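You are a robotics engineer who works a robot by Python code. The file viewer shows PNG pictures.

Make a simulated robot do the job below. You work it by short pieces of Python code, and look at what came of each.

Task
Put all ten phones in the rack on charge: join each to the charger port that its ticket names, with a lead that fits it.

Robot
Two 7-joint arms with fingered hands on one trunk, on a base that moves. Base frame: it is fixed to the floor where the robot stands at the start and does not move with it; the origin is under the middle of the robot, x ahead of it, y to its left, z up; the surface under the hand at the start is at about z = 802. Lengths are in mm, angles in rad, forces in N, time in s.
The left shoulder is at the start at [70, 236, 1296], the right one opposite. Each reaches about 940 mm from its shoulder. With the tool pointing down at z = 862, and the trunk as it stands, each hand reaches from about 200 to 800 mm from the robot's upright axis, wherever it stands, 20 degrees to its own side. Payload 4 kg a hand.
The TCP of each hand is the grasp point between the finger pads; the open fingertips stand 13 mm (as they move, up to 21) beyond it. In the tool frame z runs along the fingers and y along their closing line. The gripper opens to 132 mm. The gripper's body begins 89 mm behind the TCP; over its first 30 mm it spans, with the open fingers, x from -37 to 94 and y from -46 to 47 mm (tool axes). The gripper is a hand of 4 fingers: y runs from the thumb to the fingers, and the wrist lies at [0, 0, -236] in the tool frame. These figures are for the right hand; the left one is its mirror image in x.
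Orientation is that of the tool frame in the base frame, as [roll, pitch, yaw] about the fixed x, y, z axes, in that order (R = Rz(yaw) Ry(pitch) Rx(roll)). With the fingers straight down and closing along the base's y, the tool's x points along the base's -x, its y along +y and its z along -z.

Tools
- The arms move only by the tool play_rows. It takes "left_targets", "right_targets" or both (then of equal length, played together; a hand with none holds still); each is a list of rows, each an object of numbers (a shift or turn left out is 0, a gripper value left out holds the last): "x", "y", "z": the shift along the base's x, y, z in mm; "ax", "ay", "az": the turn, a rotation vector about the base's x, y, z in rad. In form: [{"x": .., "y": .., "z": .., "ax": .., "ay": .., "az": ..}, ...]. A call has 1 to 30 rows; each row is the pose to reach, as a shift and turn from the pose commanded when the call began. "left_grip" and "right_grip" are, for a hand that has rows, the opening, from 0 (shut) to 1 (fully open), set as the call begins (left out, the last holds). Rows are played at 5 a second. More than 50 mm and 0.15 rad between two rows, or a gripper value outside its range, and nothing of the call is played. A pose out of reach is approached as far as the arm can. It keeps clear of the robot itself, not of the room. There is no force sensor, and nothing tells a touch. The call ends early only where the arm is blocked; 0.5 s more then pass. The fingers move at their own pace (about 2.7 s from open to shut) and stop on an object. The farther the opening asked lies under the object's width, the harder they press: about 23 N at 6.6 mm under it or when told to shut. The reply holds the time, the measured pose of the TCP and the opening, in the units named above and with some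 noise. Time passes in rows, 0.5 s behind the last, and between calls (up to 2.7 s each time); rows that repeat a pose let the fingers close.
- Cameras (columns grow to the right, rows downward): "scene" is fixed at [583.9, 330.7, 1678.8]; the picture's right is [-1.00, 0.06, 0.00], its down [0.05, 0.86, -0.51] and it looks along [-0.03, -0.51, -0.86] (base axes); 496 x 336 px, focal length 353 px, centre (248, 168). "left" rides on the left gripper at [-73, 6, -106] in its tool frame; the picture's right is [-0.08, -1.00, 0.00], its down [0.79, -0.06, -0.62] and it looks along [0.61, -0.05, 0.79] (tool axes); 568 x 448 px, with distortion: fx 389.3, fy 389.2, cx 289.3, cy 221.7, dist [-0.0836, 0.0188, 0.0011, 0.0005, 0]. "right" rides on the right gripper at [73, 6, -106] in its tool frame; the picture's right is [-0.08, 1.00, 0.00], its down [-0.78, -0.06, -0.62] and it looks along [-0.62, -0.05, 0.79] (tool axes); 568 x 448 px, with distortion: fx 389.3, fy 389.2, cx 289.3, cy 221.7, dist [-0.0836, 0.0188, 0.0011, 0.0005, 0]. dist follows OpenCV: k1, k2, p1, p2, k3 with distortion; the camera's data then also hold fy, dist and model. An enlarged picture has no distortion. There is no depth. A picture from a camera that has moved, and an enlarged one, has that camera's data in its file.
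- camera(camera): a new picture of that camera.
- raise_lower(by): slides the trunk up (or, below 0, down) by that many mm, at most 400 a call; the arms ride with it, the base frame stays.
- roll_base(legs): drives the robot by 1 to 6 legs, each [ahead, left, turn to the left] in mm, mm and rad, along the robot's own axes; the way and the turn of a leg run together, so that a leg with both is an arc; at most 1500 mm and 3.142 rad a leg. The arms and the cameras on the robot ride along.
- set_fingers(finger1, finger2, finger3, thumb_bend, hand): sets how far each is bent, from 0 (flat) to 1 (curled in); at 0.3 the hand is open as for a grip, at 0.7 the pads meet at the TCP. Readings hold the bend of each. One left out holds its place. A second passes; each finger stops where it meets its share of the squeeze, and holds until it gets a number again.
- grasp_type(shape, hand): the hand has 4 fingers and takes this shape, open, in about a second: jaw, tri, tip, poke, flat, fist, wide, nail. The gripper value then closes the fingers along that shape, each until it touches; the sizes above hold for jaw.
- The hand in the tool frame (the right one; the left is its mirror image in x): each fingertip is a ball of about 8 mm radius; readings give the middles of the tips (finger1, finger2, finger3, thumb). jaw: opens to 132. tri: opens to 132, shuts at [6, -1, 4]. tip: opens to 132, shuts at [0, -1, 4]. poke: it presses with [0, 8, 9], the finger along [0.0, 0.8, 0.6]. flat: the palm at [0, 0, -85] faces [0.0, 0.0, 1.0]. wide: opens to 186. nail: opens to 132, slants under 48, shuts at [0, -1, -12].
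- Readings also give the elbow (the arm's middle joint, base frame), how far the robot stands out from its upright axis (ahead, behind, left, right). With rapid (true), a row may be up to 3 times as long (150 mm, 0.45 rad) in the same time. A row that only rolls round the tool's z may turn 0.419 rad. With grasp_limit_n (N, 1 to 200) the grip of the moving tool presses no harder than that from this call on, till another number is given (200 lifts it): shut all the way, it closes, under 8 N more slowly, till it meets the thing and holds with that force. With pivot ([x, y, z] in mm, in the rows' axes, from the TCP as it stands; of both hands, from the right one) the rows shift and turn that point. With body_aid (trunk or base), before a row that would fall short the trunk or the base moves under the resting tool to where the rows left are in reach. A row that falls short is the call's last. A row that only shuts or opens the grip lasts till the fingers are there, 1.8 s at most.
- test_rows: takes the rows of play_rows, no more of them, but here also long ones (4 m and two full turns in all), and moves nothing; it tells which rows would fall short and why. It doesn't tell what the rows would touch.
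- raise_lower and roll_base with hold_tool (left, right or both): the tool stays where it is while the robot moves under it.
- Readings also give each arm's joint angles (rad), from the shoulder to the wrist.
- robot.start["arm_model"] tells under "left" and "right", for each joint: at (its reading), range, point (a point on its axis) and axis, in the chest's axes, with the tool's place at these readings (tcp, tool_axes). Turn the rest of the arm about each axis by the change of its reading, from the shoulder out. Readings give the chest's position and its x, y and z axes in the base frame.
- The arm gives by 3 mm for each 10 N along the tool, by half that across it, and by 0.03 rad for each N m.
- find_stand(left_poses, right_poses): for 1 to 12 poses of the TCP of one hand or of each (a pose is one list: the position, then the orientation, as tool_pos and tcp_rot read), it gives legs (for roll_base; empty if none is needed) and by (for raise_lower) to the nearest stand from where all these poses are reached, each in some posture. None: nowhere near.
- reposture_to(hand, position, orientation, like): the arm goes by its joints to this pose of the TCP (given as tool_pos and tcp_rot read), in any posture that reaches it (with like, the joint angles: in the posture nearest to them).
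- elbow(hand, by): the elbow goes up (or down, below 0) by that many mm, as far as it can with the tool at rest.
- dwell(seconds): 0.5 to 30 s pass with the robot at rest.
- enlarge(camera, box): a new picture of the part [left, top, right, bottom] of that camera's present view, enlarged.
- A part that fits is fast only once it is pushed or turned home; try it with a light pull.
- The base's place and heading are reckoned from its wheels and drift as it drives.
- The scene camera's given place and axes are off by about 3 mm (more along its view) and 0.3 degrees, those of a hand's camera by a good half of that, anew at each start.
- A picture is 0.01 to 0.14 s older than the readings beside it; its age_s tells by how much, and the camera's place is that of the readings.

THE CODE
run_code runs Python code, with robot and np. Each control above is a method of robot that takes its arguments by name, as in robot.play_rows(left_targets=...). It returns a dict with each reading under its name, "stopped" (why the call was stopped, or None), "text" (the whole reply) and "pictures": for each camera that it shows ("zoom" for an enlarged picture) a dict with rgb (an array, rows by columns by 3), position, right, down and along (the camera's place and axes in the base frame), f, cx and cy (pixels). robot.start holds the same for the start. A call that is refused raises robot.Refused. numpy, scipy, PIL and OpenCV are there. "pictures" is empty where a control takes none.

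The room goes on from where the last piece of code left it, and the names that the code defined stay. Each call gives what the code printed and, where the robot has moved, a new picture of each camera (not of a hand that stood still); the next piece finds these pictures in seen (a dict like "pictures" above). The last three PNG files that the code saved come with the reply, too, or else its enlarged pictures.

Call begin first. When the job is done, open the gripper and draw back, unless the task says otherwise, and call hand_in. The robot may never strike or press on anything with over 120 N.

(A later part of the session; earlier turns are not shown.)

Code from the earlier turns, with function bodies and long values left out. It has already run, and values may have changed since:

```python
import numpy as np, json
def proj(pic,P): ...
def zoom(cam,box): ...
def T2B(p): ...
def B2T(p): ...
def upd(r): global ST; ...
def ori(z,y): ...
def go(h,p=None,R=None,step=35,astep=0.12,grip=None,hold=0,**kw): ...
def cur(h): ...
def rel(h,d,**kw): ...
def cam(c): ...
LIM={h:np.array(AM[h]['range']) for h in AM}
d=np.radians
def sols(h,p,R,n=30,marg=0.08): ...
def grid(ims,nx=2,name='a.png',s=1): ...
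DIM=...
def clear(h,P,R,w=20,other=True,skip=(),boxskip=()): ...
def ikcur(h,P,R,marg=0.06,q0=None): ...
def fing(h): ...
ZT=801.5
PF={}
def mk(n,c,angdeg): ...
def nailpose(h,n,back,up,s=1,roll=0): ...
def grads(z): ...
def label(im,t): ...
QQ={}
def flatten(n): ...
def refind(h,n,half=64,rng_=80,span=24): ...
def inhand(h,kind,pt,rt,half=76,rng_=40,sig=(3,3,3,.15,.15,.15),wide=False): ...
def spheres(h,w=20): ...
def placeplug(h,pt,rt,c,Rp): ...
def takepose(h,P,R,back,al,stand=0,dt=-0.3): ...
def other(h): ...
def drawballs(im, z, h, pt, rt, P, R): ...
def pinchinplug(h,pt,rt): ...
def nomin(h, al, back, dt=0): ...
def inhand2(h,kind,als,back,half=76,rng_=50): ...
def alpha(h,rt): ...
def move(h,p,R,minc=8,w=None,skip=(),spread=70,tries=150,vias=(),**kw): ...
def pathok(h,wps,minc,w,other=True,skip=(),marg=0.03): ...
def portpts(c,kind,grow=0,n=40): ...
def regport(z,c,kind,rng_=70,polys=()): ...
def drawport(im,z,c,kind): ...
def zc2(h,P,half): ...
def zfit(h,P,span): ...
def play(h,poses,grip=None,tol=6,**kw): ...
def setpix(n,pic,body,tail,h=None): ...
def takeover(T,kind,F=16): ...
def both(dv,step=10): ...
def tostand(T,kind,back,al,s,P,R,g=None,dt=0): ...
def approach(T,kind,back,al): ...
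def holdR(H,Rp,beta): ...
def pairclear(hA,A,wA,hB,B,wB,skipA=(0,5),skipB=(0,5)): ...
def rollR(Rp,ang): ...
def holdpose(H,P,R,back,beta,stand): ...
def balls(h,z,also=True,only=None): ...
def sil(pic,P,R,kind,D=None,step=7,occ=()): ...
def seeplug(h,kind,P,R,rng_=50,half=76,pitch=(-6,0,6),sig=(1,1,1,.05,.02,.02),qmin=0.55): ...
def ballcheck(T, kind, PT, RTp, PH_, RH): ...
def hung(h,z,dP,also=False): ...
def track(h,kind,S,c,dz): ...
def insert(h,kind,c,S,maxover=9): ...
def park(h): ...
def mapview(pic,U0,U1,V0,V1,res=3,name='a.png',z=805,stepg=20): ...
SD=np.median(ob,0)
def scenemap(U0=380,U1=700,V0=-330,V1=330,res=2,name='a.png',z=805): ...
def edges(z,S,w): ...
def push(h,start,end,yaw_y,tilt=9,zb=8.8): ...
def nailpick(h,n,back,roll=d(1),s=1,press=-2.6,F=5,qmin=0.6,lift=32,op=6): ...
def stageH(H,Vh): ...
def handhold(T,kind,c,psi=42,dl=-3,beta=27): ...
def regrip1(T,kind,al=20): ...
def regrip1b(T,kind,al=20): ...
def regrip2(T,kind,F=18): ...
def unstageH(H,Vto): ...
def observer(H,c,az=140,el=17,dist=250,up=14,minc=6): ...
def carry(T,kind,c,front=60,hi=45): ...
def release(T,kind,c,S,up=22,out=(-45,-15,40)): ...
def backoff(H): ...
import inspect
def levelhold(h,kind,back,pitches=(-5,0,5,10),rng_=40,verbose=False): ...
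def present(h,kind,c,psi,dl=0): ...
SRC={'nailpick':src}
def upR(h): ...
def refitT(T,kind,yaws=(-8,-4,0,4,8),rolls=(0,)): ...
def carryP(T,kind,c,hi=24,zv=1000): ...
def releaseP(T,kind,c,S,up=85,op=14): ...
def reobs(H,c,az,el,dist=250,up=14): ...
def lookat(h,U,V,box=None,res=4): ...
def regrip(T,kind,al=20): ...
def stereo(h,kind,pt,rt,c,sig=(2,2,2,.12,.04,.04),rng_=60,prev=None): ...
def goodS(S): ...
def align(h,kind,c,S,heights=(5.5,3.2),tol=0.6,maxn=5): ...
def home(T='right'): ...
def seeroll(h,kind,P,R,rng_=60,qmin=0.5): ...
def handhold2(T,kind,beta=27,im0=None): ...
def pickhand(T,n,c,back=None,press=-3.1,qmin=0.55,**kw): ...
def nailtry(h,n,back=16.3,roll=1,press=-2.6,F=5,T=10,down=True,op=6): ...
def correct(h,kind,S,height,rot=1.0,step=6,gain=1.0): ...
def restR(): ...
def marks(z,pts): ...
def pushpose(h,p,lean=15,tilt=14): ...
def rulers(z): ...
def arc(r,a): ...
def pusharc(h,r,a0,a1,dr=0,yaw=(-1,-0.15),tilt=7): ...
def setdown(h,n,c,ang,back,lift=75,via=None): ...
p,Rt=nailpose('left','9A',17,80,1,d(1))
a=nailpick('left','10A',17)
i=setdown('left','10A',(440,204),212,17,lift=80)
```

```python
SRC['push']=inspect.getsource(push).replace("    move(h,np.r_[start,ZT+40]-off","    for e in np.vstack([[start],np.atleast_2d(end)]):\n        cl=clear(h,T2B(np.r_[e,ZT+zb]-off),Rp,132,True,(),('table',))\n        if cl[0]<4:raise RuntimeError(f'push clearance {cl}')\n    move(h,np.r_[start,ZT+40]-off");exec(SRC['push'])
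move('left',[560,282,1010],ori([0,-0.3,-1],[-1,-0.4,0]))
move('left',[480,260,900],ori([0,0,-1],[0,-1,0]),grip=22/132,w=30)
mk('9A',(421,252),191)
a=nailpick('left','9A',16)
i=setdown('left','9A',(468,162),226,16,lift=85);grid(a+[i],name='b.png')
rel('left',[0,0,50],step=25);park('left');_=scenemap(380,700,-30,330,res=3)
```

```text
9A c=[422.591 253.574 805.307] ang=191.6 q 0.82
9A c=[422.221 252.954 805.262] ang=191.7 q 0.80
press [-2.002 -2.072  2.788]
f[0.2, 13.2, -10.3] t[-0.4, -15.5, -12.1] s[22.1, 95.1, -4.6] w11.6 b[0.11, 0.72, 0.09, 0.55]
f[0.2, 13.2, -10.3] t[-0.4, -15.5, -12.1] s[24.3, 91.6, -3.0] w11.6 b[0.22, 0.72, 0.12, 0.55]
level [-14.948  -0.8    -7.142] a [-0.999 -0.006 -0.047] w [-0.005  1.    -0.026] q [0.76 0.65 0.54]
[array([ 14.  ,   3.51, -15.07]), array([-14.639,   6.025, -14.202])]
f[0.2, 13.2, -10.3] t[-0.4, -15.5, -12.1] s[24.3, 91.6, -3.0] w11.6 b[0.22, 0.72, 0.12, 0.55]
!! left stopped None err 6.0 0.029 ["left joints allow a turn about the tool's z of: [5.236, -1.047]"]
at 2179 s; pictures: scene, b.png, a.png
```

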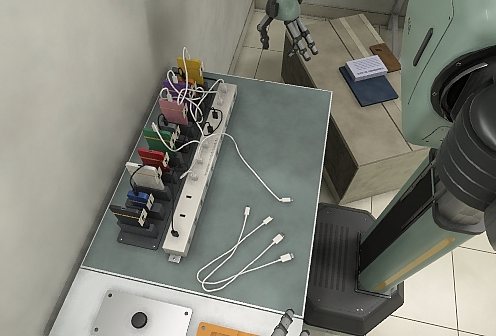

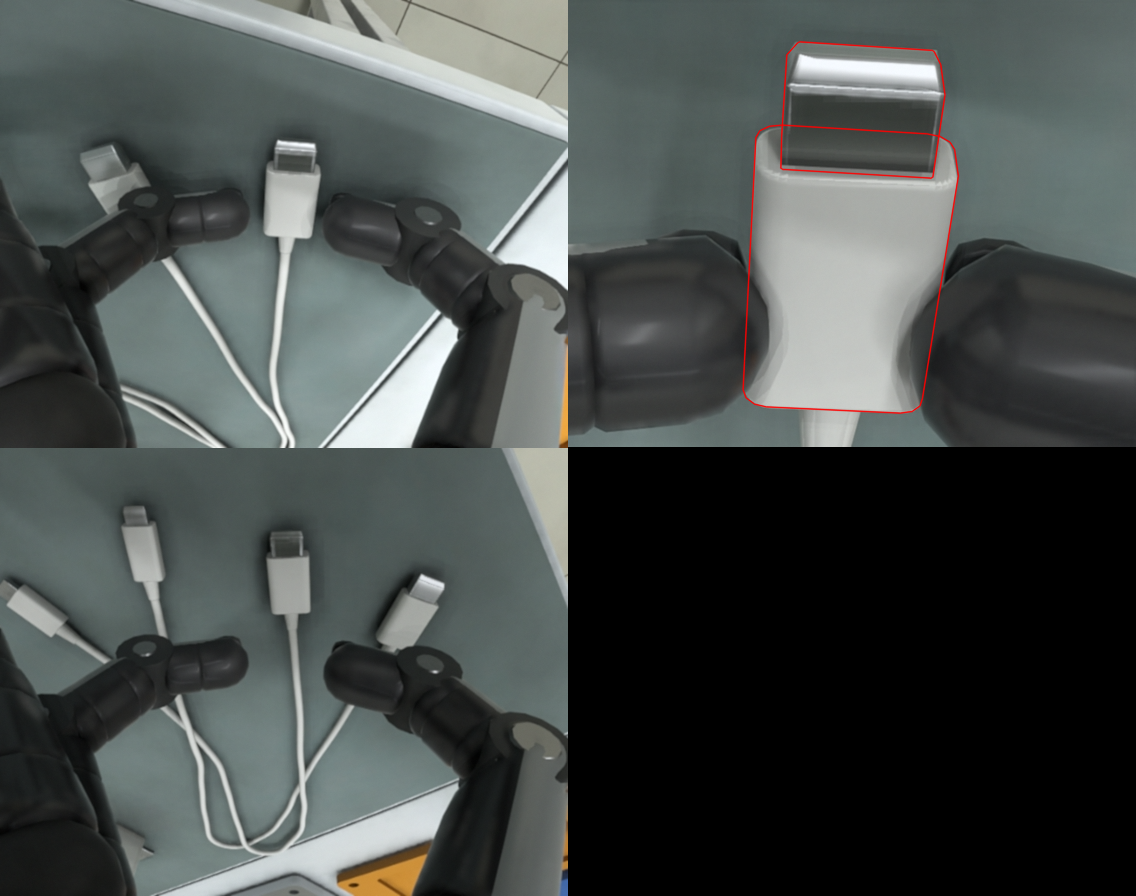

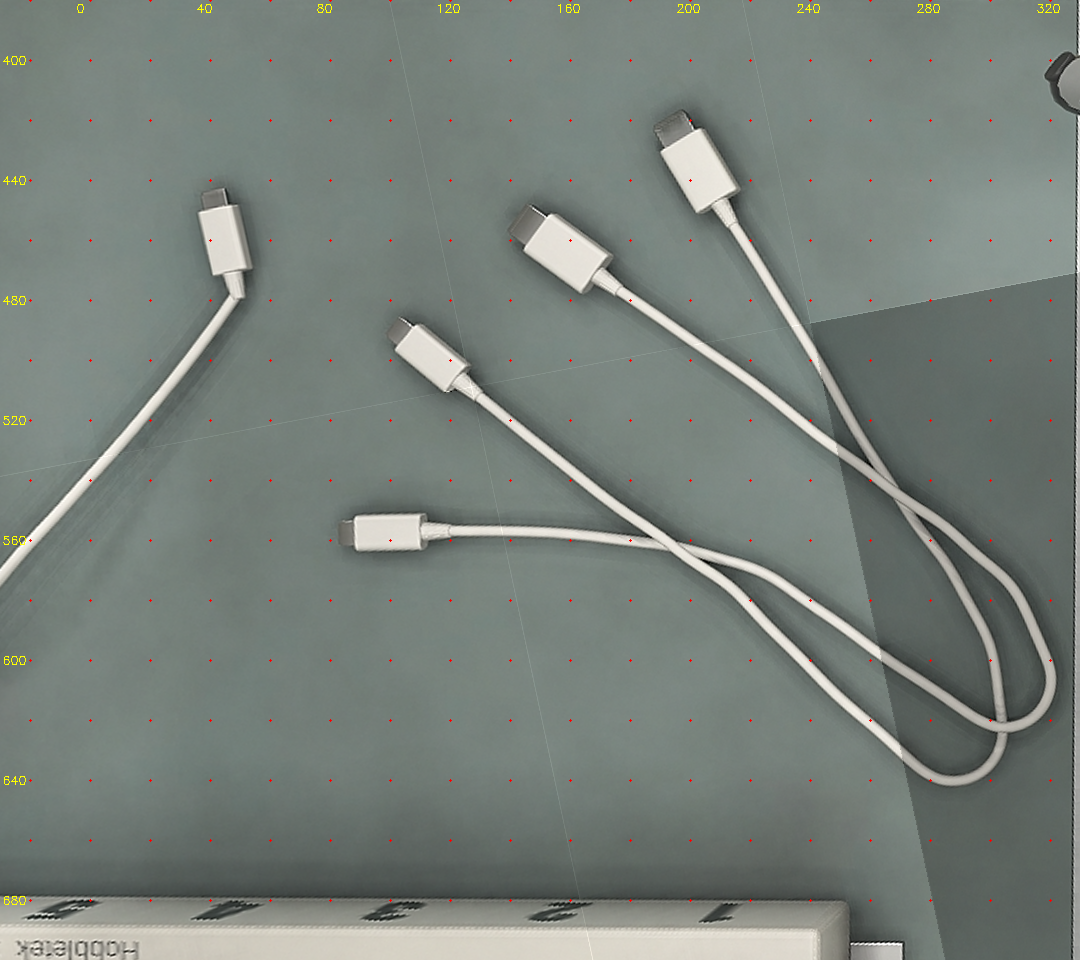

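```python
push('right',[462,63],[[463,20],[468,-45]],[0,1]);restR()
move('left',[560,282,1010],ori([0,-0.3,-1],[-1,-0.4,0]))
move('left',[480,240,900],ori([0,0,-1],[0,-1,0]),grip=22/132,w=30)
mk('9A',(465,159),234)
a=nailpick('left','9A',16)
rel('left',[0,0,-8],step=8);rel('left',[-25,-105,0],step=8,hold=1);print(fing('left'))
i=setdown('left','9A',(440,58),238,16,lift=26);grid(a+[i],name='b.png')
rel('left',[0,0,50],step=25);park('left');_=scenemap(380,700,-100,330,res=2.6)
```

```text
push err [0.673 0.534 0.507] [-0.49  -0.911  1.607]
9A c=[466.584 160.449 805.253] ang=233.7 q 0.81
9A c=[466.97  159.978 805.251] ang=233.9 q 0.85
press [-2.272 -2.092  1.788]
f[0.4, 12.8, -11.6] t[0.3, -15.3, -13.5] s[23.2, 95.2, -6.0] w11.5 b[0.08, 0.72, 0.09, 0.55]
f[0.4, 12.8, -11.6] t[0.3, -15.3, -13.5] s[22.9, 82.1, 1.3] w11.5 b[0.12, 0.72, 0.23, 0.55]
level [-14.773  -0.787  -7.137] a [-0.999  0.012 -0.046] w [ 0.013  1.    -0.005] q [0.79 0.56 0.51]
[array([ 13.8  ,   5.079, -14.782]), array([-14.289,   7.124, -14.946])]
f[0.4, 12.8, -11.6] t[0.3, -15.3, -13.5] s[22.9, 82.1, 1.3] w11.5 b[0.12, 0.72, 0.23, 0.55]
f[0.4, 12.8, -11.6] t[0.3, -15.3, -13.5] s[22.9, 82.1, 1.3] w11.5 b[0.12, 0.72, 0.23, 0.55]
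at 2228 s; pictures: scene, right, b.png, a.png
```

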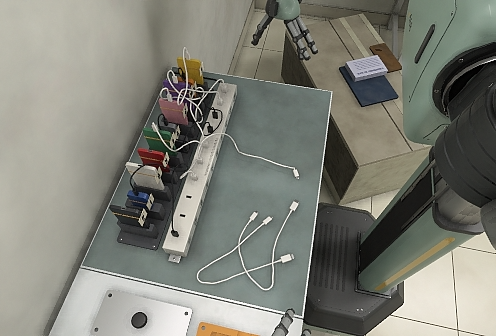

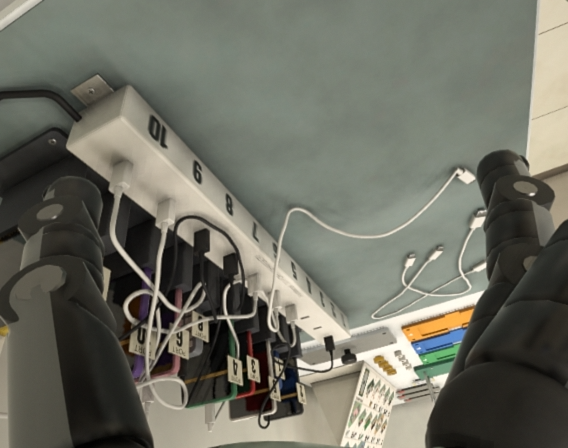

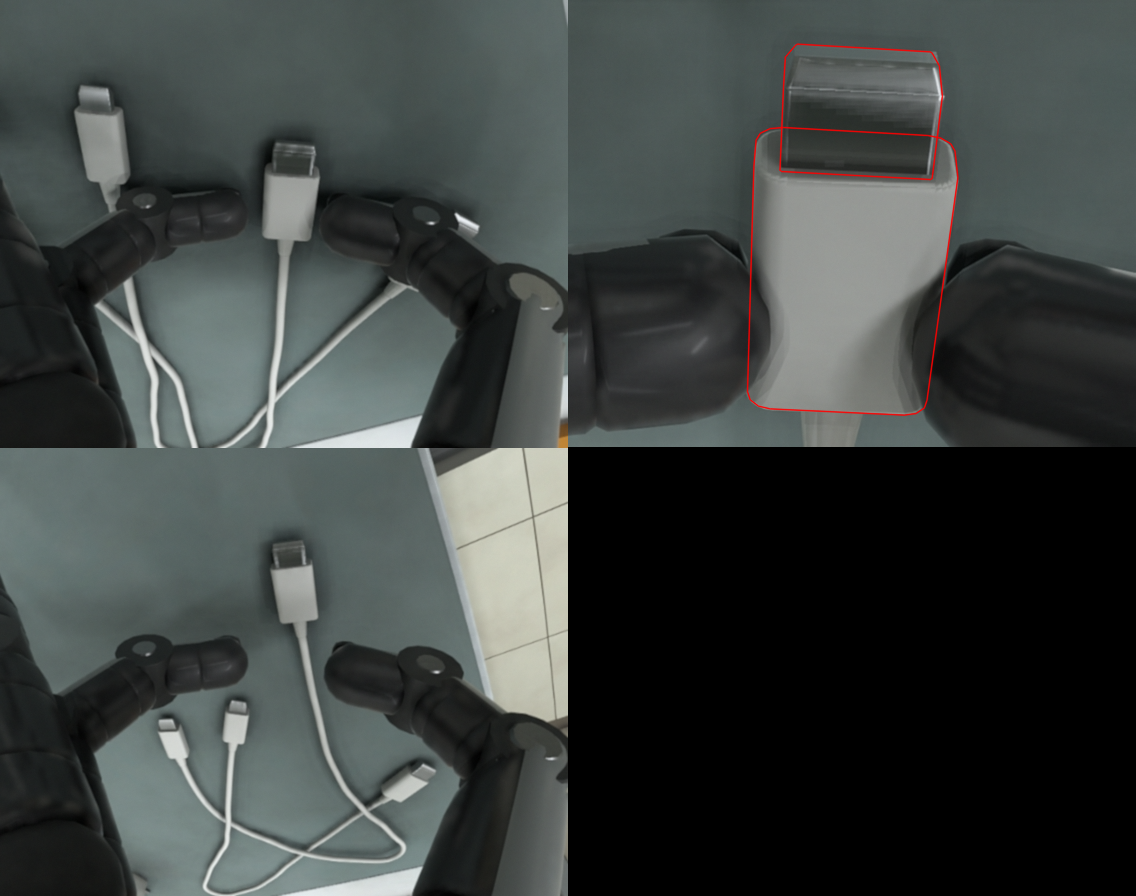

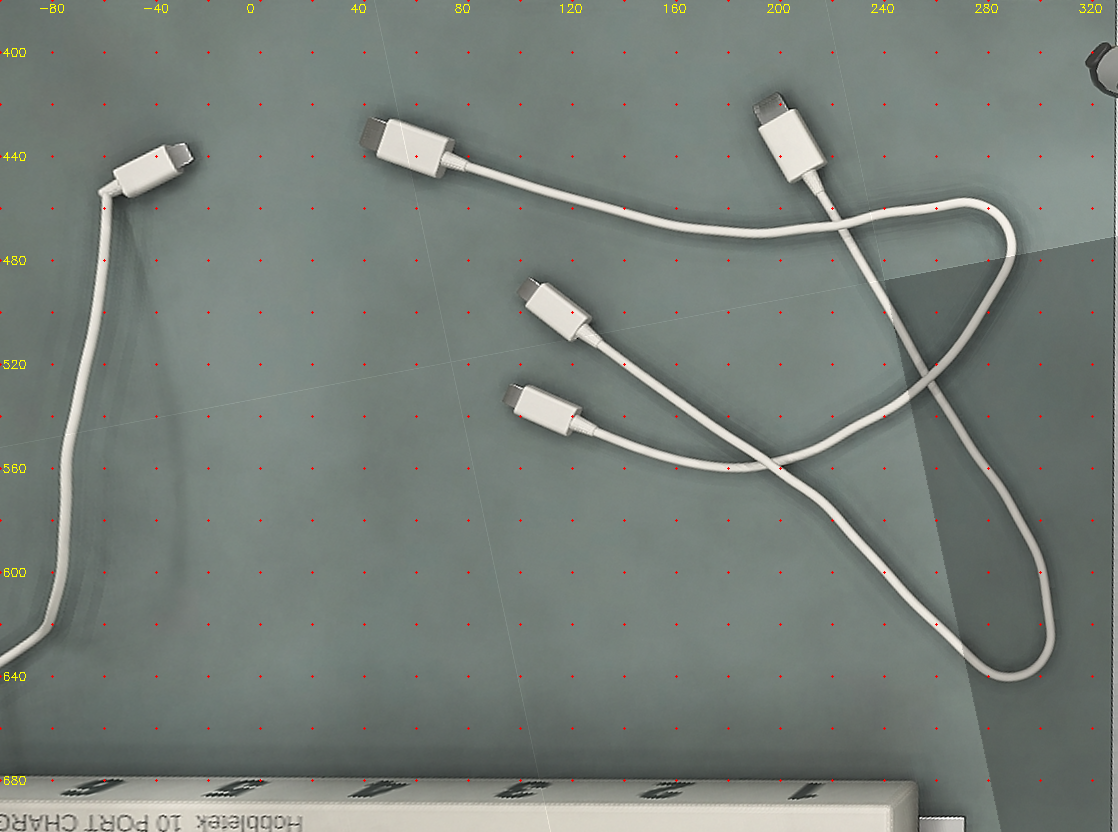

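```python
import inspect
out=scenemap(380,720,-120,340,res=2.4)
fn=[n for n,v in list(globals().items()) if inspect.isfunction(v)]
print(fn)
```

```text
['ray', 'onz', 'proj', 'tri', 'save', 'zoom', 'mosaic', 'T2B', 'B2T', 'rpy2R', 'R2rpy', 'fk', 'upd', 'meas', 'sync', 'nrm', 'ori', 'interp', 'torows', 'play', 'go', 'cur', 'rel', 'cam', 'status', 'least_squares', '_rot', 'chest', 'ik1', 'ikall', 'test', 'best', 'row', 'sols', 'repost', 'zat', 'toolpt', 'grid', 'PV', 'pR', 'fitquad', 'refine', 'qcenter', 'darkquad', 'meta', 'obsports', 'corr', 'portmodel', 'detport', 'phz', 'crop', 'hand_of', 'darkblob', 'ortho', 'ticks', 'map_coordinates', 'rrect', 'lay', 'parts', 'sil', 'edges', 'applyx', 'fitplug', 'draw', 'flatpose', 'coarse', 'intool', 'cmdpic', 'zc', 'balls', 'findflat', 'totool', 'fromtool', 'pickori', 'pickpos', 'spheres', 'wsph', 'clear', 'campose', 'ikcur', 'safe', 'fing', 'gam', 'mk', 'info', 'refind', 'push', 'nailpose', 'inhand', 'plugR', 'gripR', 'nailpick', 'grads', 'search', 'label', 'flatten', 'placeplug', 'takepose', 'other', 'drawballs', 'pinchinplug', 'nomin', 'inhand2', 'alpha', 'pathok', 'move', 'upR', 'portpts', 'regport', 'drawport', 'zc2', 'zfit', 'stereo', 'correct', '_sil0', 'track', 'setpix', 'present', 'approach', 'takeover', 'both', 'f', 'tostand', 'holdR', 'pairclear', 'rollR', 'holdpose', 'seeplug', 'ballcheck', 'hung', 'align', 'insert', 'park', 'mapview', 'scenemap', 'stageH', 'handhold', 'handhold2', 'regrip1', 'regrip1b', 'regrip2', 'unstageH', 'observer', 'carry', 'release', 'backoff', 'levelhold', 'refitT', 'carryP', 'releaseP', 'reobs', 'lookat', 'regrip', 'goodS', 'home', 'seeroll', 'pickhand', 'nailtry', 'restR', 'marks', 'pushpose', 'rulers', 'arc', 'pusharc', 'setdown']
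at 2228 s; pictures: a.png
```

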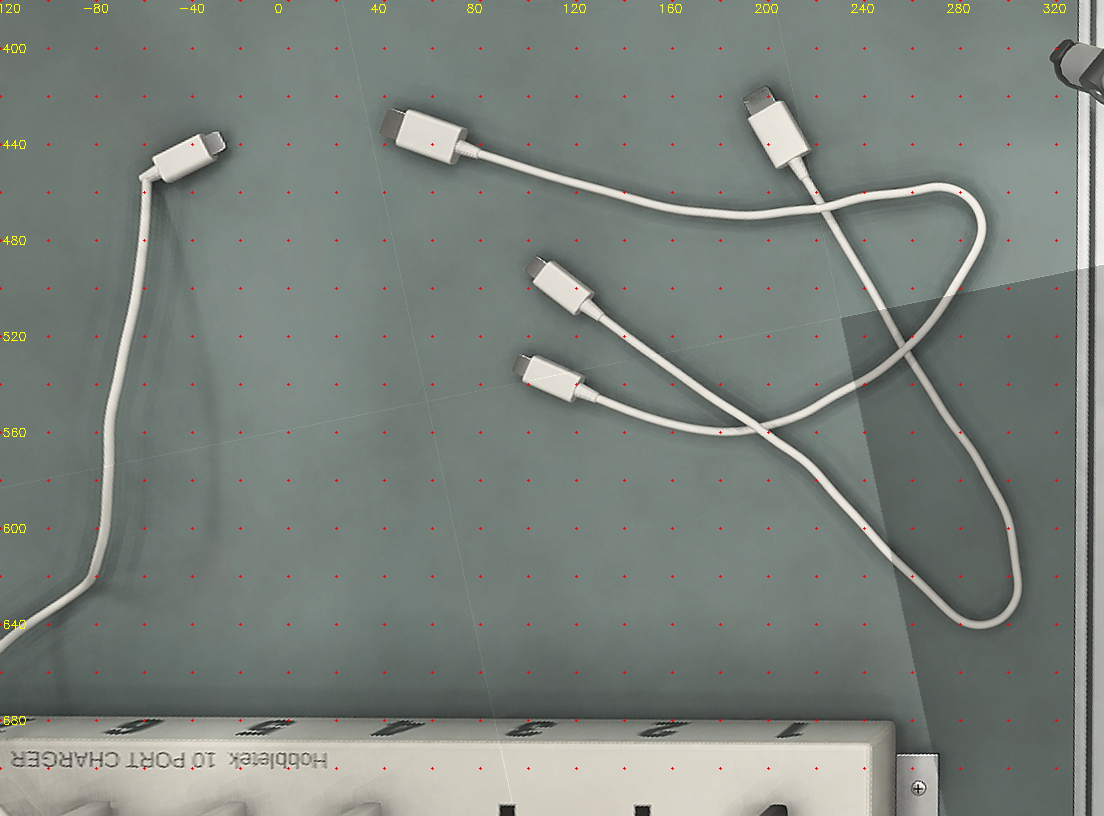

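```python
mk('9A',(437,60),254);mk('9C',(537,110),247);mk('10A',(436,204),211);mk('10C',(500,114),234);mk('8C',(446,-44),115)
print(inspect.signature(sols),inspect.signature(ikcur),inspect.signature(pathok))
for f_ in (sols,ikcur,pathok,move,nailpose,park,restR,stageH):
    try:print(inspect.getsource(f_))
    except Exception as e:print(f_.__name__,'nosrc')
```

```text
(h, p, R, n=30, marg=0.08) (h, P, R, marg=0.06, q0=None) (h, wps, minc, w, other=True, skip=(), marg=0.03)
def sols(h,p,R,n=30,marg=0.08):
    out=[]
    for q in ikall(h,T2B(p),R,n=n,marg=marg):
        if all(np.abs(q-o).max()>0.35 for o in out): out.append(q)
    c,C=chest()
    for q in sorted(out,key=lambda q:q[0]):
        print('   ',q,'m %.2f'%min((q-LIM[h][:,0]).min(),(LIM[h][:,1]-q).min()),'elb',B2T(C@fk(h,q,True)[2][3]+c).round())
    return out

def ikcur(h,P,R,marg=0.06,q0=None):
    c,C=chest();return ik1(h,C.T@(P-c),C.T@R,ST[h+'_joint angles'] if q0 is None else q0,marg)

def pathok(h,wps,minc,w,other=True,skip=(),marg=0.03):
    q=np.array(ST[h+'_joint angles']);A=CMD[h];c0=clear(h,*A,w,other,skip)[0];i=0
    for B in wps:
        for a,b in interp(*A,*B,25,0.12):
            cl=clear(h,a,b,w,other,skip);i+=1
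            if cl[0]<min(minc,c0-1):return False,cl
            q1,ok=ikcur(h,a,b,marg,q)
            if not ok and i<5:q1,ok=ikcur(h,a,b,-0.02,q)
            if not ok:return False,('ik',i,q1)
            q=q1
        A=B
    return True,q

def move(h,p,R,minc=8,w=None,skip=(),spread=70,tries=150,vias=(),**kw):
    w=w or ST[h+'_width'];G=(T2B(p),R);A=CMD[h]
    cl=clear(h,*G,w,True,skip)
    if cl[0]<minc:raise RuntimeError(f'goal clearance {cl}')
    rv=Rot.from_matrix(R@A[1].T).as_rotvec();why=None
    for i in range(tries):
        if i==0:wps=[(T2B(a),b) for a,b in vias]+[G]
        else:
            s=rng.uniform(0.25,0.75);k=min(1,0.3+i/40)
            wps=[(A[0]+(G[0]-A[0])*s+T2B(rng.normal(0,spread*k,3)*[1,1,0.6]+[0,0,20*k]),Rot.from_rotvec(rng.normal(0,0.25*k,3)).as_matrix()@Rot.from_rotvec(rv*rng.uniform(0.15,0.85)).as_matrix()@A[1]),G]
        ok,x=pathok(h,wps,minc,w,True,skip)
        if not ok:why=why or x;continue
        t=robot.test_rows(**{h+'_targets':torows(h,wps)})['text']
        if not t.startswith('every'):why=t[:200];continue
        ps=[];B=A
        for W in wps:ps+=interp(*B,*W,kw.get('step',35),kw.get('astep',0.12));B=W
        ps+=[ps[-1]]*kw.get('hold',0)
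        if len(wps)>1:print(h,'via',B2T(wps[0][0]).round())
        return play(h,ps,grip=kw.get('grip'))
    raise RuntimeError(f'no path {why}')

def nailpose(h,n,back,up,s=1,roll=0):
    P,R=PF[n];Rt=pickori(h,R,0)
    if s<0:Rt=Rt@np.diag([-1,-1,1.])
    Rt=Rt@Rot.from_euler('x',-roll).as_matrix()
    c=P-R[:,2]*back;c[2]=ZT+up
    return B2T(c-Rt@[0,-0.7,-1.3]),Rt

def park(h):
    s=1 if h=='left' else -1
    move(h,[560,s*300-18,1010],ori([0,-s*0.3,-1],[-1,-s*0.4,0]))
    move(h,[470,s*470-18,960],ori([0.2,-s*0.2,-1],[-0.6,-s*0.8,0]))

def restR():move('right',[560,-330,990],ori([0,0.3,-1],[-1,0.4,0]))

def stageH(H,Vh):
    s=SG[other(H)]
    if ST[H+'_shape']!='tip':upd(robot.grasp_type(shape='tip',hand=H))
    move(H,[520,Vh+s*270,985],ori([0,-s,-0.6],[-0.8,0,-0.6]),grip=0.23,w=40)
at 2228 s; pictures: none, as the robot has not moved
```

```python
move('left',[560,282,1010],ori([0,-0.3,-1],[-1,-0.4,0]))
move('left',[480,200,900],ori([0,0,-1],[0,-1,0]),grip=22/132,w=30)
p,Rt=nailpose('left','9A',16,40,1,d(1));print(p,ikcur('left',T2B(p),Rt))
for c,a in [((412,-115),255),((412,-115),245),((415,-100),250)]:
    mk('tmp9A',c,a)
    for up in (40,0):
        p,Rt=nailpose('left','tmp9A',16,up,1,d(1));print(c,a,p.round(),ikcur('left',T2B(p),Rt),clear('left',T2B(p),Rt,20))
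```

```text
[438.825  63.742 840.212] (array([ 0.959,  0.43 , -1.806,  2.08 , -1.406, -0.739,  2.942]), False)
(412, -115) 255 [ 414. -111.  840.] (array([ 0.87 , -0.032, -1.751,  1.658, -1.406, -0.701,  2.942]), False) (np.float64(35.9), 'table', 15)
(412, -115) 255 [ 414. -111.  800.] (array([ 0.804, -0.069, -1.772,  1.564, -1.406, -0.774,  2.942]), False) (np.float64(-4.1), 'table', 15)
(412, -115) 245 [ 414. -112.  840.] (array([ 0.98 , -0.11 , -1.857,  1.685, -1.406, -0.612,  2.942]), False) (np.float64(35.9), 'table', 15)
(412, -115) 245 [ 414. -112.  800.] (array([ 0.991, -0.154, -1.983,  1.606, -1.277, -0.598,  2.925]), True) (np.float64(-4.1), 'table', 15)
(415, -100) 250 [417. -96. 840.] (array([ 0.934, -0.026, -1.807,  1.715, -1.406, -0.657,  2.942]), False) (np.float64(35.9), 'table', 15)
(415, -100) 250 [417. -96. 800.] (array([ 0.888, -0.064, -1.86 ,  1.627, -1.375, -0.709,  2.942]), True) (np.float64(-4.1), 'table', 15)
at 2233 s; pictures: scene, left
```

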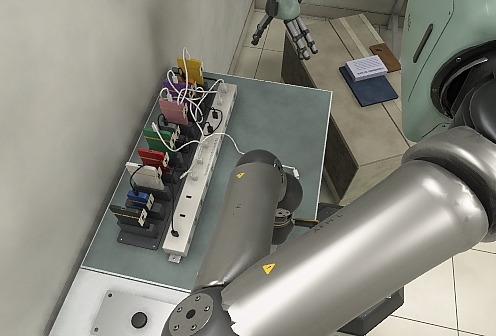

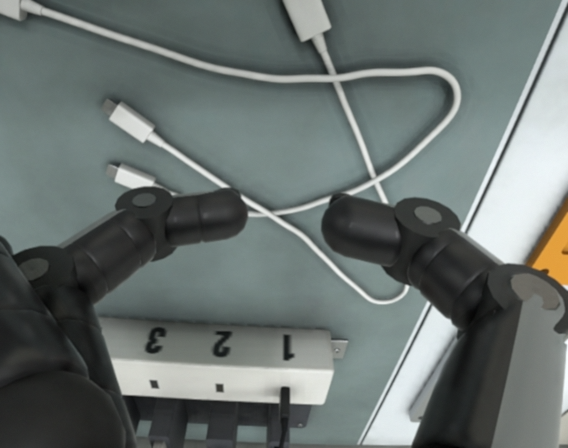

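```python
for a in (254,250,246,242):
    mk('tmp9A',(437,60),a)
    for up in (60,40,0):
        p,Rt=nailpose('left','tmp9A',16,up,1,d(1));q,ok=ikcur('left',T2B(p),Rt,0.02);print(a,up,q,ok)
print(LIM['left'])
import dis
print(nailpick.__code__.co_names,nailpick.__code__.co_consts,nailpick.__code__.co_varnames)
```

```text
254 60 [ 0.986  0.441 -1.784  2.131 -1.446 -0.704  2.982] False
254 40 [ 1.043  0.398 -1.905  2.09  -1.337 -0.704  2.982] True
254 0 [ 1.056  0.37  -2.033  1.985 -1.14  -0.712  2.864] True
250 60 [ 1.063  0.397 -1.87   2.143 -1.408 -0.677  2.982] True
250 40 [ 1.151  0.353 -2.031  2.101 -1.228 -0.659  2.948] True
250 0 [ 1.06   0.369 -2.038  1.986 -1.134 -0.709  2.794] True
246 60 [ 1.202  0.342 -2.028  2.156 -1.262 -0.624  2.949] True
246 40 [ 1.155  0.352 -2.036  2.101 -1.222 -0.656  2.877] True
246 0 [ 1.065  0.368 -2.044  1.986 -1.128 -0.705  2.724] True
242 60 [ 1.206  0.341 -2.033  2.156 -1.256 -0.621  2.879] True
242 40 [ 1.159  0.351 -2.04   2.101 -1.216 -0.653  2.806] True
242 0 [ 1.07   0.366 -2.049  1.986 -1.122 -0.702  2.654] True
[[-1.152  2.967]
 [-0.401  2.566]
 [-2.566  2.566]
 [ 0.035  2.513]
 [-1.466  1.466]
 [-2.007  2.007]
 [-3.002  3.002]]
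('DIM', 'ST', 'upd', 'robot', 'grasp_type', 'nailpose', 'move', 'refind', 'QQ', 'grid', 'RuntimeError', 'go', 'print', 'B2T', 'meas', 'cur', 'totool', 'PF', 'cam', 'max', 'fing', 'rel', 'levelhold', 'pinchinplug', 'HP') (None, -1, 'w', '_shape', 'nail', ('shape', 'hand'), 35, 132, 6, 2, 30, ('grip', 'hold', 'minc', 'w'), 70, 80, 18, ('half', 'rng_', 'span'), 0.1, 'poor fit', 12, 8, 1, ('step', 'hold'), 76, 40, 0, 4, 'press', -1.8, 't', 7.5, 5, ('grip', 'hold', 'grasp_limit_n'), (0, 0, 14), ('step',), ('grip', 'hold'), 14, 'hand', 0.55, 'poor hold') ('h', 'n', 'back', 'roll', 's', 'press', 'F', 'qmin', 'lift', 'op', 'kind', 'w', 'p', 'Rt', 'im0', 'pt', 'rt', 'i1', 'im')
at 2233 s; pictures: none, as the robot has not moved
```

```python
mk('9A',(437,60),251)
ims=nailpick('left','9A',16,lift=25)
grid(ims);print(fing('left'),QQ)
```

```text
9A c=[438.972  60.875 805.262] ang=250.6 q 0.81
9A c=[439.522  60.482 805.441] ang=250.7 q 0.80
press [-2.899 -1.267  1.988]
f[-0.7, 13.4, -10.3] t[0.0, -17.2, -13.2] s[22.8, 96.0, -6.0] w11.8 b[0.07, 0.73, 0.07, 0.55]
f[-0.7, 13.4, -10.3] t[0.0, -17.2, -13.2] s[22.6, 89.5, 0.1] w11.7 b[0.13, 0.73, 0.14, 0.55]
level [-15.093  -0.916  -7.37 ] a [-0.999  0.016 -0.042] w [ 0.017  0.999 -0.043] q [0.87 0.67 0.61]
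[array([ 14.676,   2.894, -14.034]), array([-15.756,   7.145, -15.088])]
f[-0.7, 13.4, -10.3] t[0.0, -17.2, -13.2] s[22.6, 89.5, 0.1] w11.7 b[0.13, 0.73, 0.14, 0.55] {'hand': 0.8661971830985915, '1A': 0.9354838709677419, '1C': 0.6902654867256637, '5B': 0.8518518518518519, '5A': 0.7037037037037037, '6A': 0.7222222222222222, '2A': 0.7169811320754716, '6B': 0.8787878787878788, '4A': 0.8159509202453987, '3A': 0.8260869565217391, '3C': 0.889763779527559, '2C': 0.7874015748031497, '4C': 0.7874015748031497, '7A': 0.7361963190184049, '7B': 0.7022900763358778, '8A': 0.8023952095808383, '9A': 0.8012422360248447, '10A': 0.8209876543209876}
at 2243 s; pictures: scene, left, a.png
```

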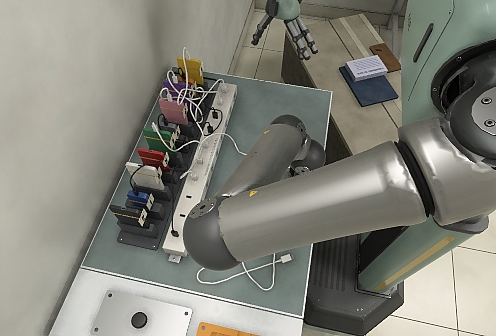

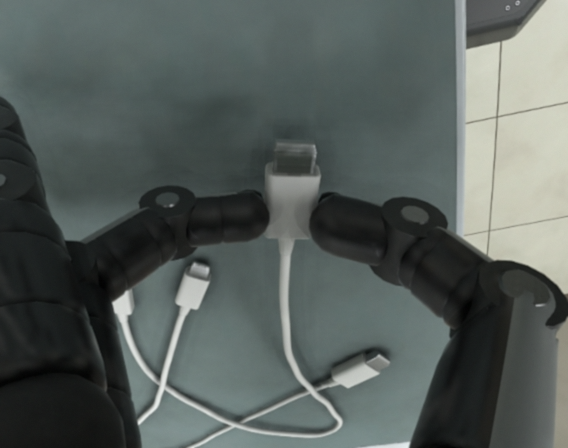

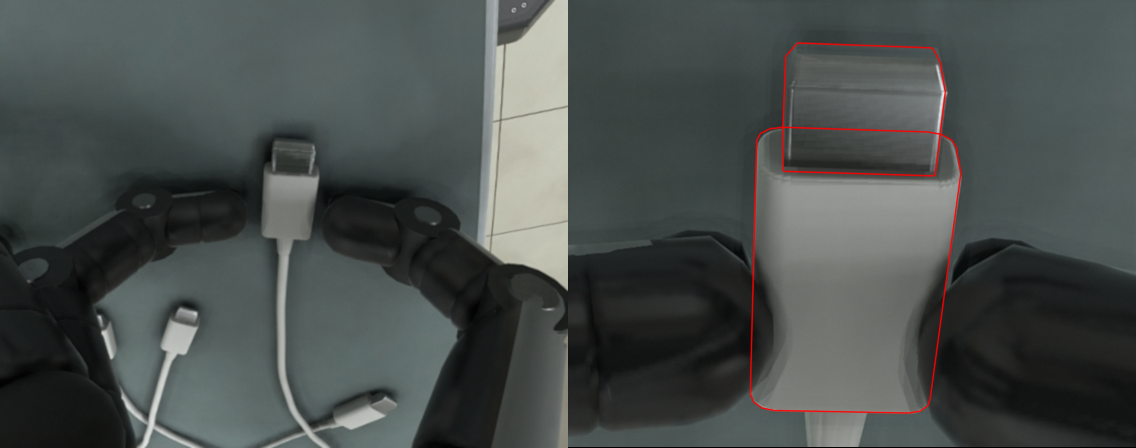

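```python
ims=[]
for c in [(420,-30),(412,-110)]:
    mk('9A',c,246);p,Rt=nailpose('left','9A',16,30,1,d(1))
    move('left',p,Rt,step=10,astep=0.05,w=20,minc=5,hold=1);print(fing('left'))
    ims.append(cam('left'))
grid(ims)
```

```text
f[-0.7, 13.4, -10.3] t[0.0, -17.2, -13.2] s[22.6, 89.5, 0.1] w11.7 b[0.13, 0.73, 0.14, 0.55]
f[-0.7, 13.4, -10.3] t[0.0, -17.2, -13.2] s[22.6, 89.5, 0.1] w11.7 b[0.13, 0.73, 0.14, 0.55]
at 2248 s; pictures: scene, left, a.png
```

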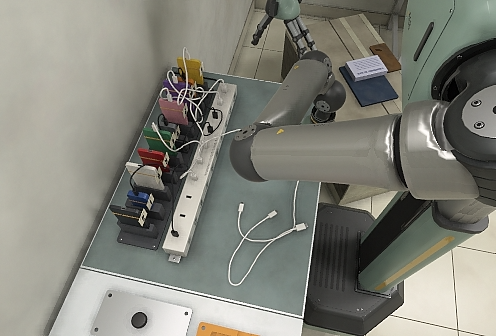

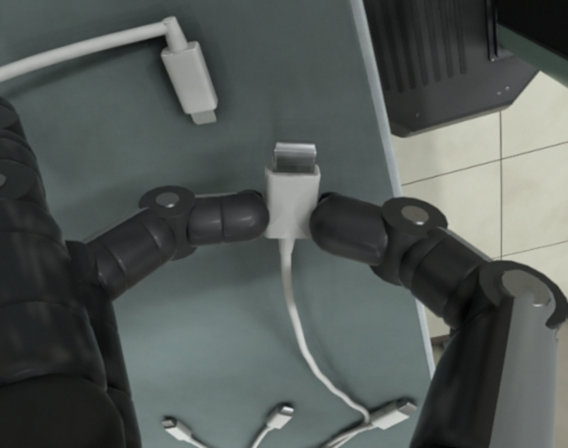

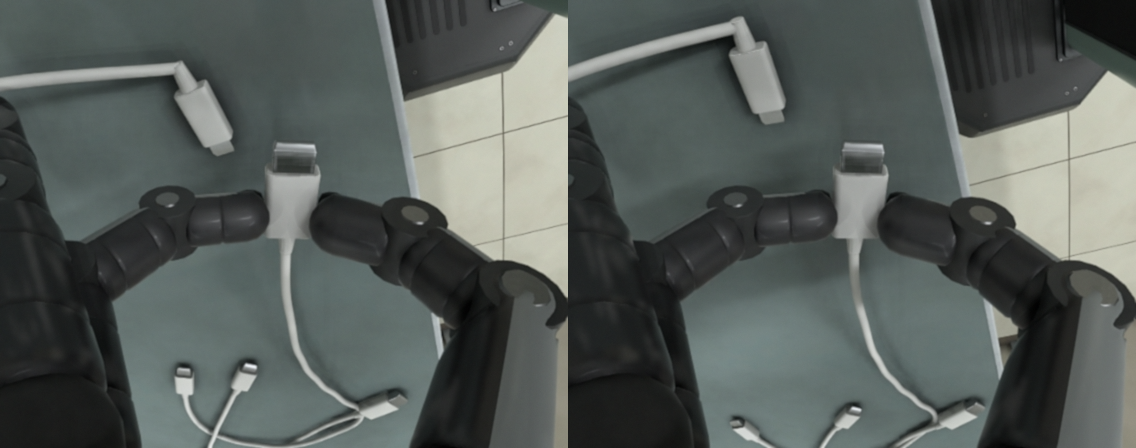

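```python
out=scenemap(380,720,-20,340,res=2.6)
z=zfit('left',T2B([445,190,805]),70) if False else None
```

```text
at 2248 s; pictures: a.png
```

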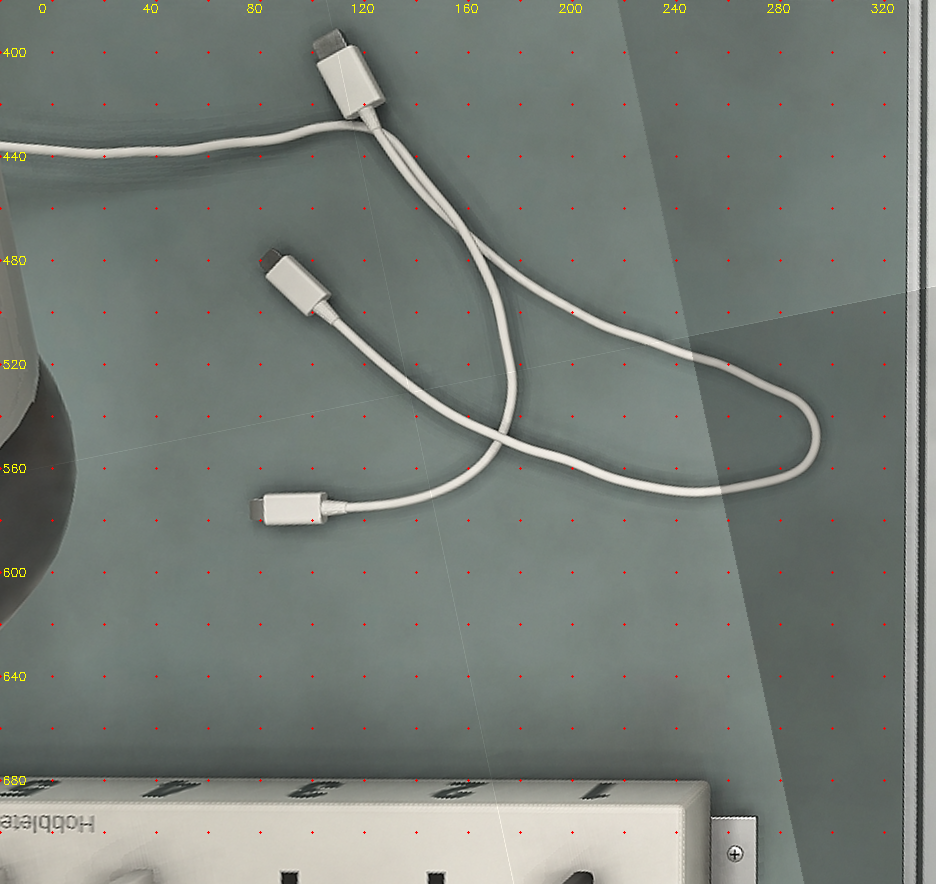

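```python
S1=cam('scene');S1=dict(S1,position=S1['position']+SD)
ims=[]
for P in ([432,125,805],[470,160,805],[548,172,805]):
    uv=proj(S1,T2B(P)[None])[0];print(uv)
    z=zoom('scene',[uv[0]-14,uv[1]-10,uv[0]+14,uv[1]+10]);ims.append(z)
z=zoom('left',[310,370,430,448]);ims.append(z)
grid(ims)
```

```text
292.0239272284724
Traceback (most recent call last):
  File "code227", line 5, in <module>
    z=zoom('scene',[uv[0]-14,uv[1]-10,uv[0]+14,uv[1]+10]);ims.append(z)
                    ~~^^^
IndexError: invalid index to scalar variable.
at 2248 s; pictures: none, as the robot has not moved
```

```python
ims=[]
for P in ([432,125,805],[470,160,805],[548,172,805]):
    uv=np.ravel(proj(S1,T2B(P)));print(uv)
    z=zoom('scene',[uv[0]-14,uv[1]-10,uv[0]+14,uv[1]+10]);ims.append(z)
z=zoom('left',[310,370,430,448]);ims.append(z)
grid(ims)
```

```text
[292.024 229.118]
[275.374 238.848]
[244.695 237.193]
at 2248 s; pictures: a.png
```

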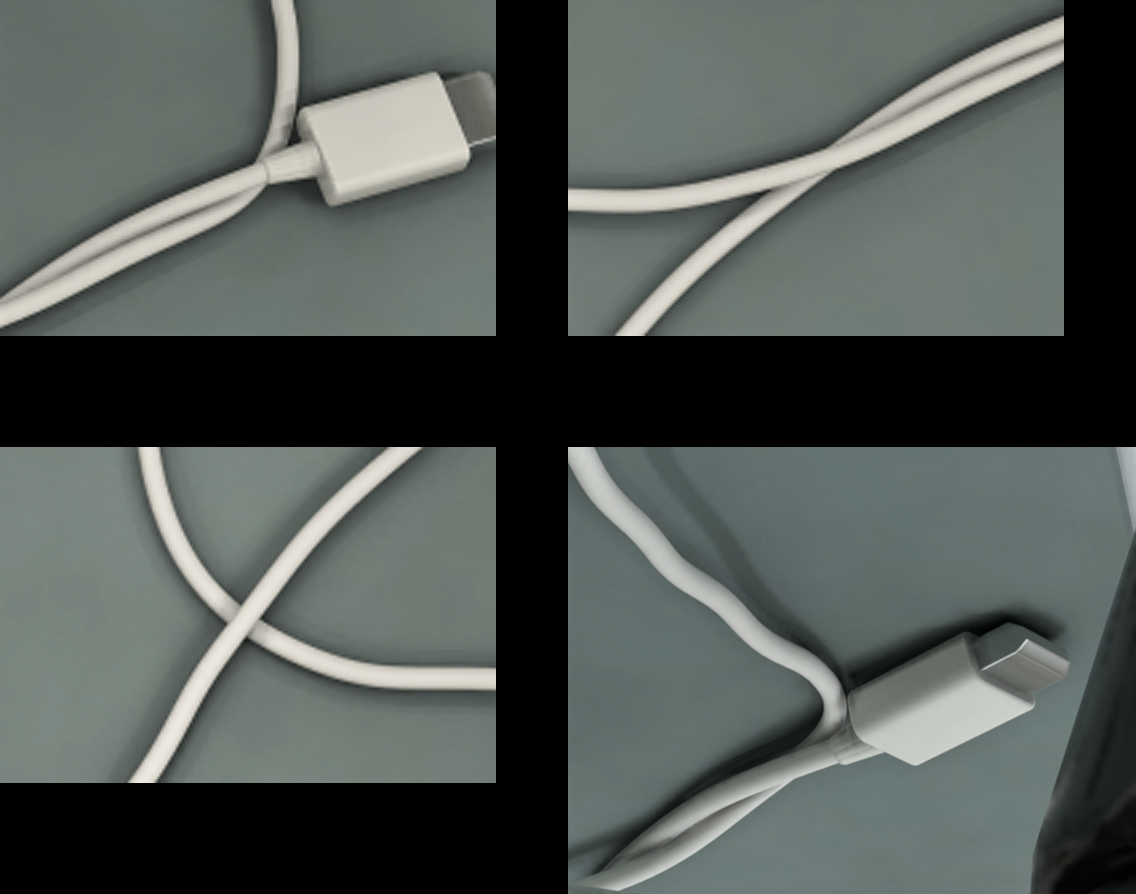

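```python
im=setdown('left','9A',(424,-75),246,16,lift=30)
mk('10C',(489,93),228);mk('10A',(408,113),208);mk('9C',(575,92),270)
print(PF['10A'][0],B2T(PF['10A'][0]),DIM)
pic=lookat('left',480,70,box=(380,620,-110,230),res=3)
```

```text
f[-0.7, 13.4, -10.3] t[0.0, -17.2, -13.2] s[22.6, 89.5, 0.1] w11.7 b[0.13, 0.73, 0.14, 0.55]
[411.745  -2.    805.5  ] [397.493 107.413 805.5  ] {'A': {'w': 16, 't': 8, 'l': 23.8, 'tw': 11.9, 'tt': 4.8, 'tl': 8.9, 'ch': 0.75, 'cl': 1.5, 'r': 2.1}, 'C': {'w': 12, 't': 7, 'l': 21.8, 'tw': 8.3, 'tt': 2.6, 'tl': 6.5, 'ch': 0.7, 'cl': 1.5, 'r': 2.0}, 'B': {'w': 9.1, 't': 9.7, 'l': 21.8, 'tw': 3.5, 'tt': 3.5, 'tl': 13.7, 'ch': 0.8, 'cl': 1.5, 'r': 2.0}}
at 2258 s; pictures: scene, left, a.png
```

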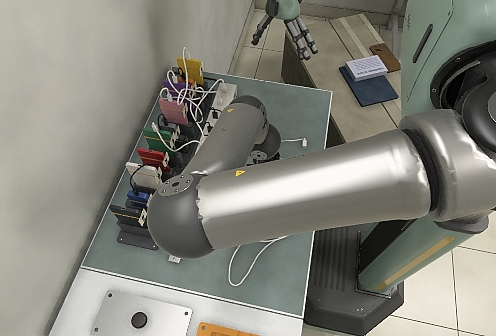

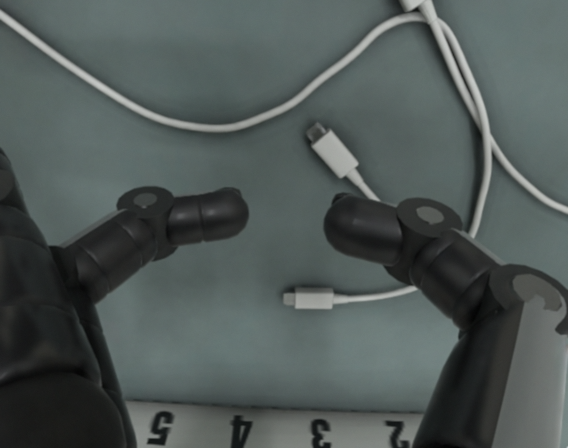

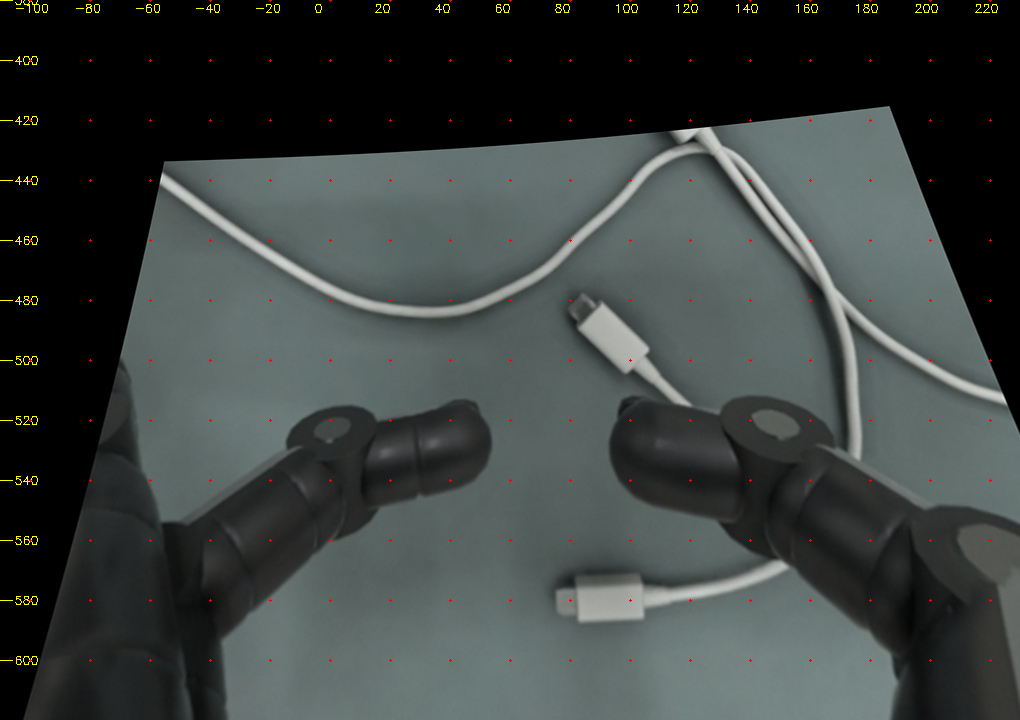

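```python
mk('10C',(492,96),227)
ims=nailpick('left','10C',15,F=10,qmin=0.55,lift=32)
grid(ims);print(fing('left'))
```

```text
10C c=[492.714  94.89  805.003] ang=226.1 q 0.88
10C c=[491.848  94.878 805.046] ang=225.8 q 0.77
press [-2.871 -0.072  2.488]
f[-0.6, 10.3, -11.1] t[0.3, -14.2, -12.7] s[23.5, 93.5, -5.7] w6.8 b[0.08, 0.73, 0.08, 0.9]
f[0.1, 9.3, -10.9] t[0.1, -12.6, -12.9] s[22.5, 83.2, 2.5] w4.3 b[0.18, 0.74, 0.21, 0.9]
level [-14.347  -1.266  -3.852] a [-0.999  0.002  0.053] w [ 0.     1.    -0.029] q [0.59 0.62 0.77]
[array([ 10.771,   5.956, -14.782]), array([-11.062,   8.587, -14.931])]
f[0.1, 9.3, -10.9] t[0.1, -12.6, -12.9] s[22.5, 83.2, 2.5] w4.3 b[0.18, 0.74, 0.21, 0.9]
at 2268 s; pictures: scene, left, a.png
```

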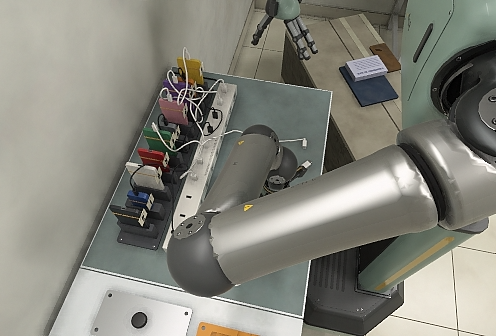

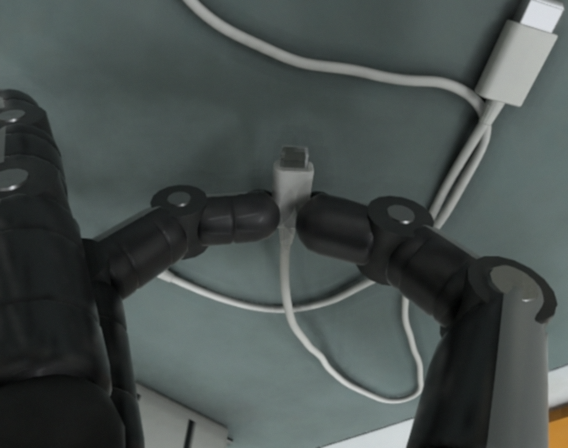

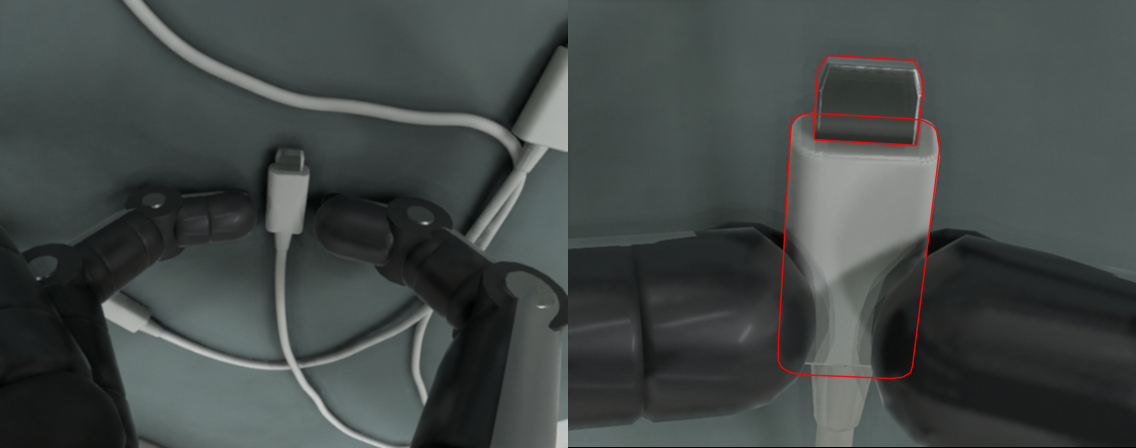

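```python
h='left';n='10C';back=15
u=cur(h);u[2]=ZT+60;go(h,u,step=12)
mk(n,(595,215),197);p,Rt=nailpose(h,n,back,60,1,d(1))
p0,R0=nailpose(h,n,back,3,1,d(1));print(clear(h,T2B(p0),R0,20,True,('table',)))
move(h,p,Rt,step=14,astep=0.08,w=20,minc=5);print(fing(h))
i1=cam(h)
go(h,p0,R0,step=10,hold=2);i2=cam(h)
go(h,grip=(12+8)/132,hold=5);rel(h,[0,0,45],step=8,hold=1);i3=cam(h)
grid([i1,i2,i3])
```

```text
(np.float64(-1.1), 'table', 15)
f[0.1, 9.3, -10.9] t[0.1, -12.6, -12.9] s[22.5, 83.2, 2.5] w4.3 b[0.18, 0.74, 0.21, 0.9]
at 2277 s; pictures: scene, left, a.png
```

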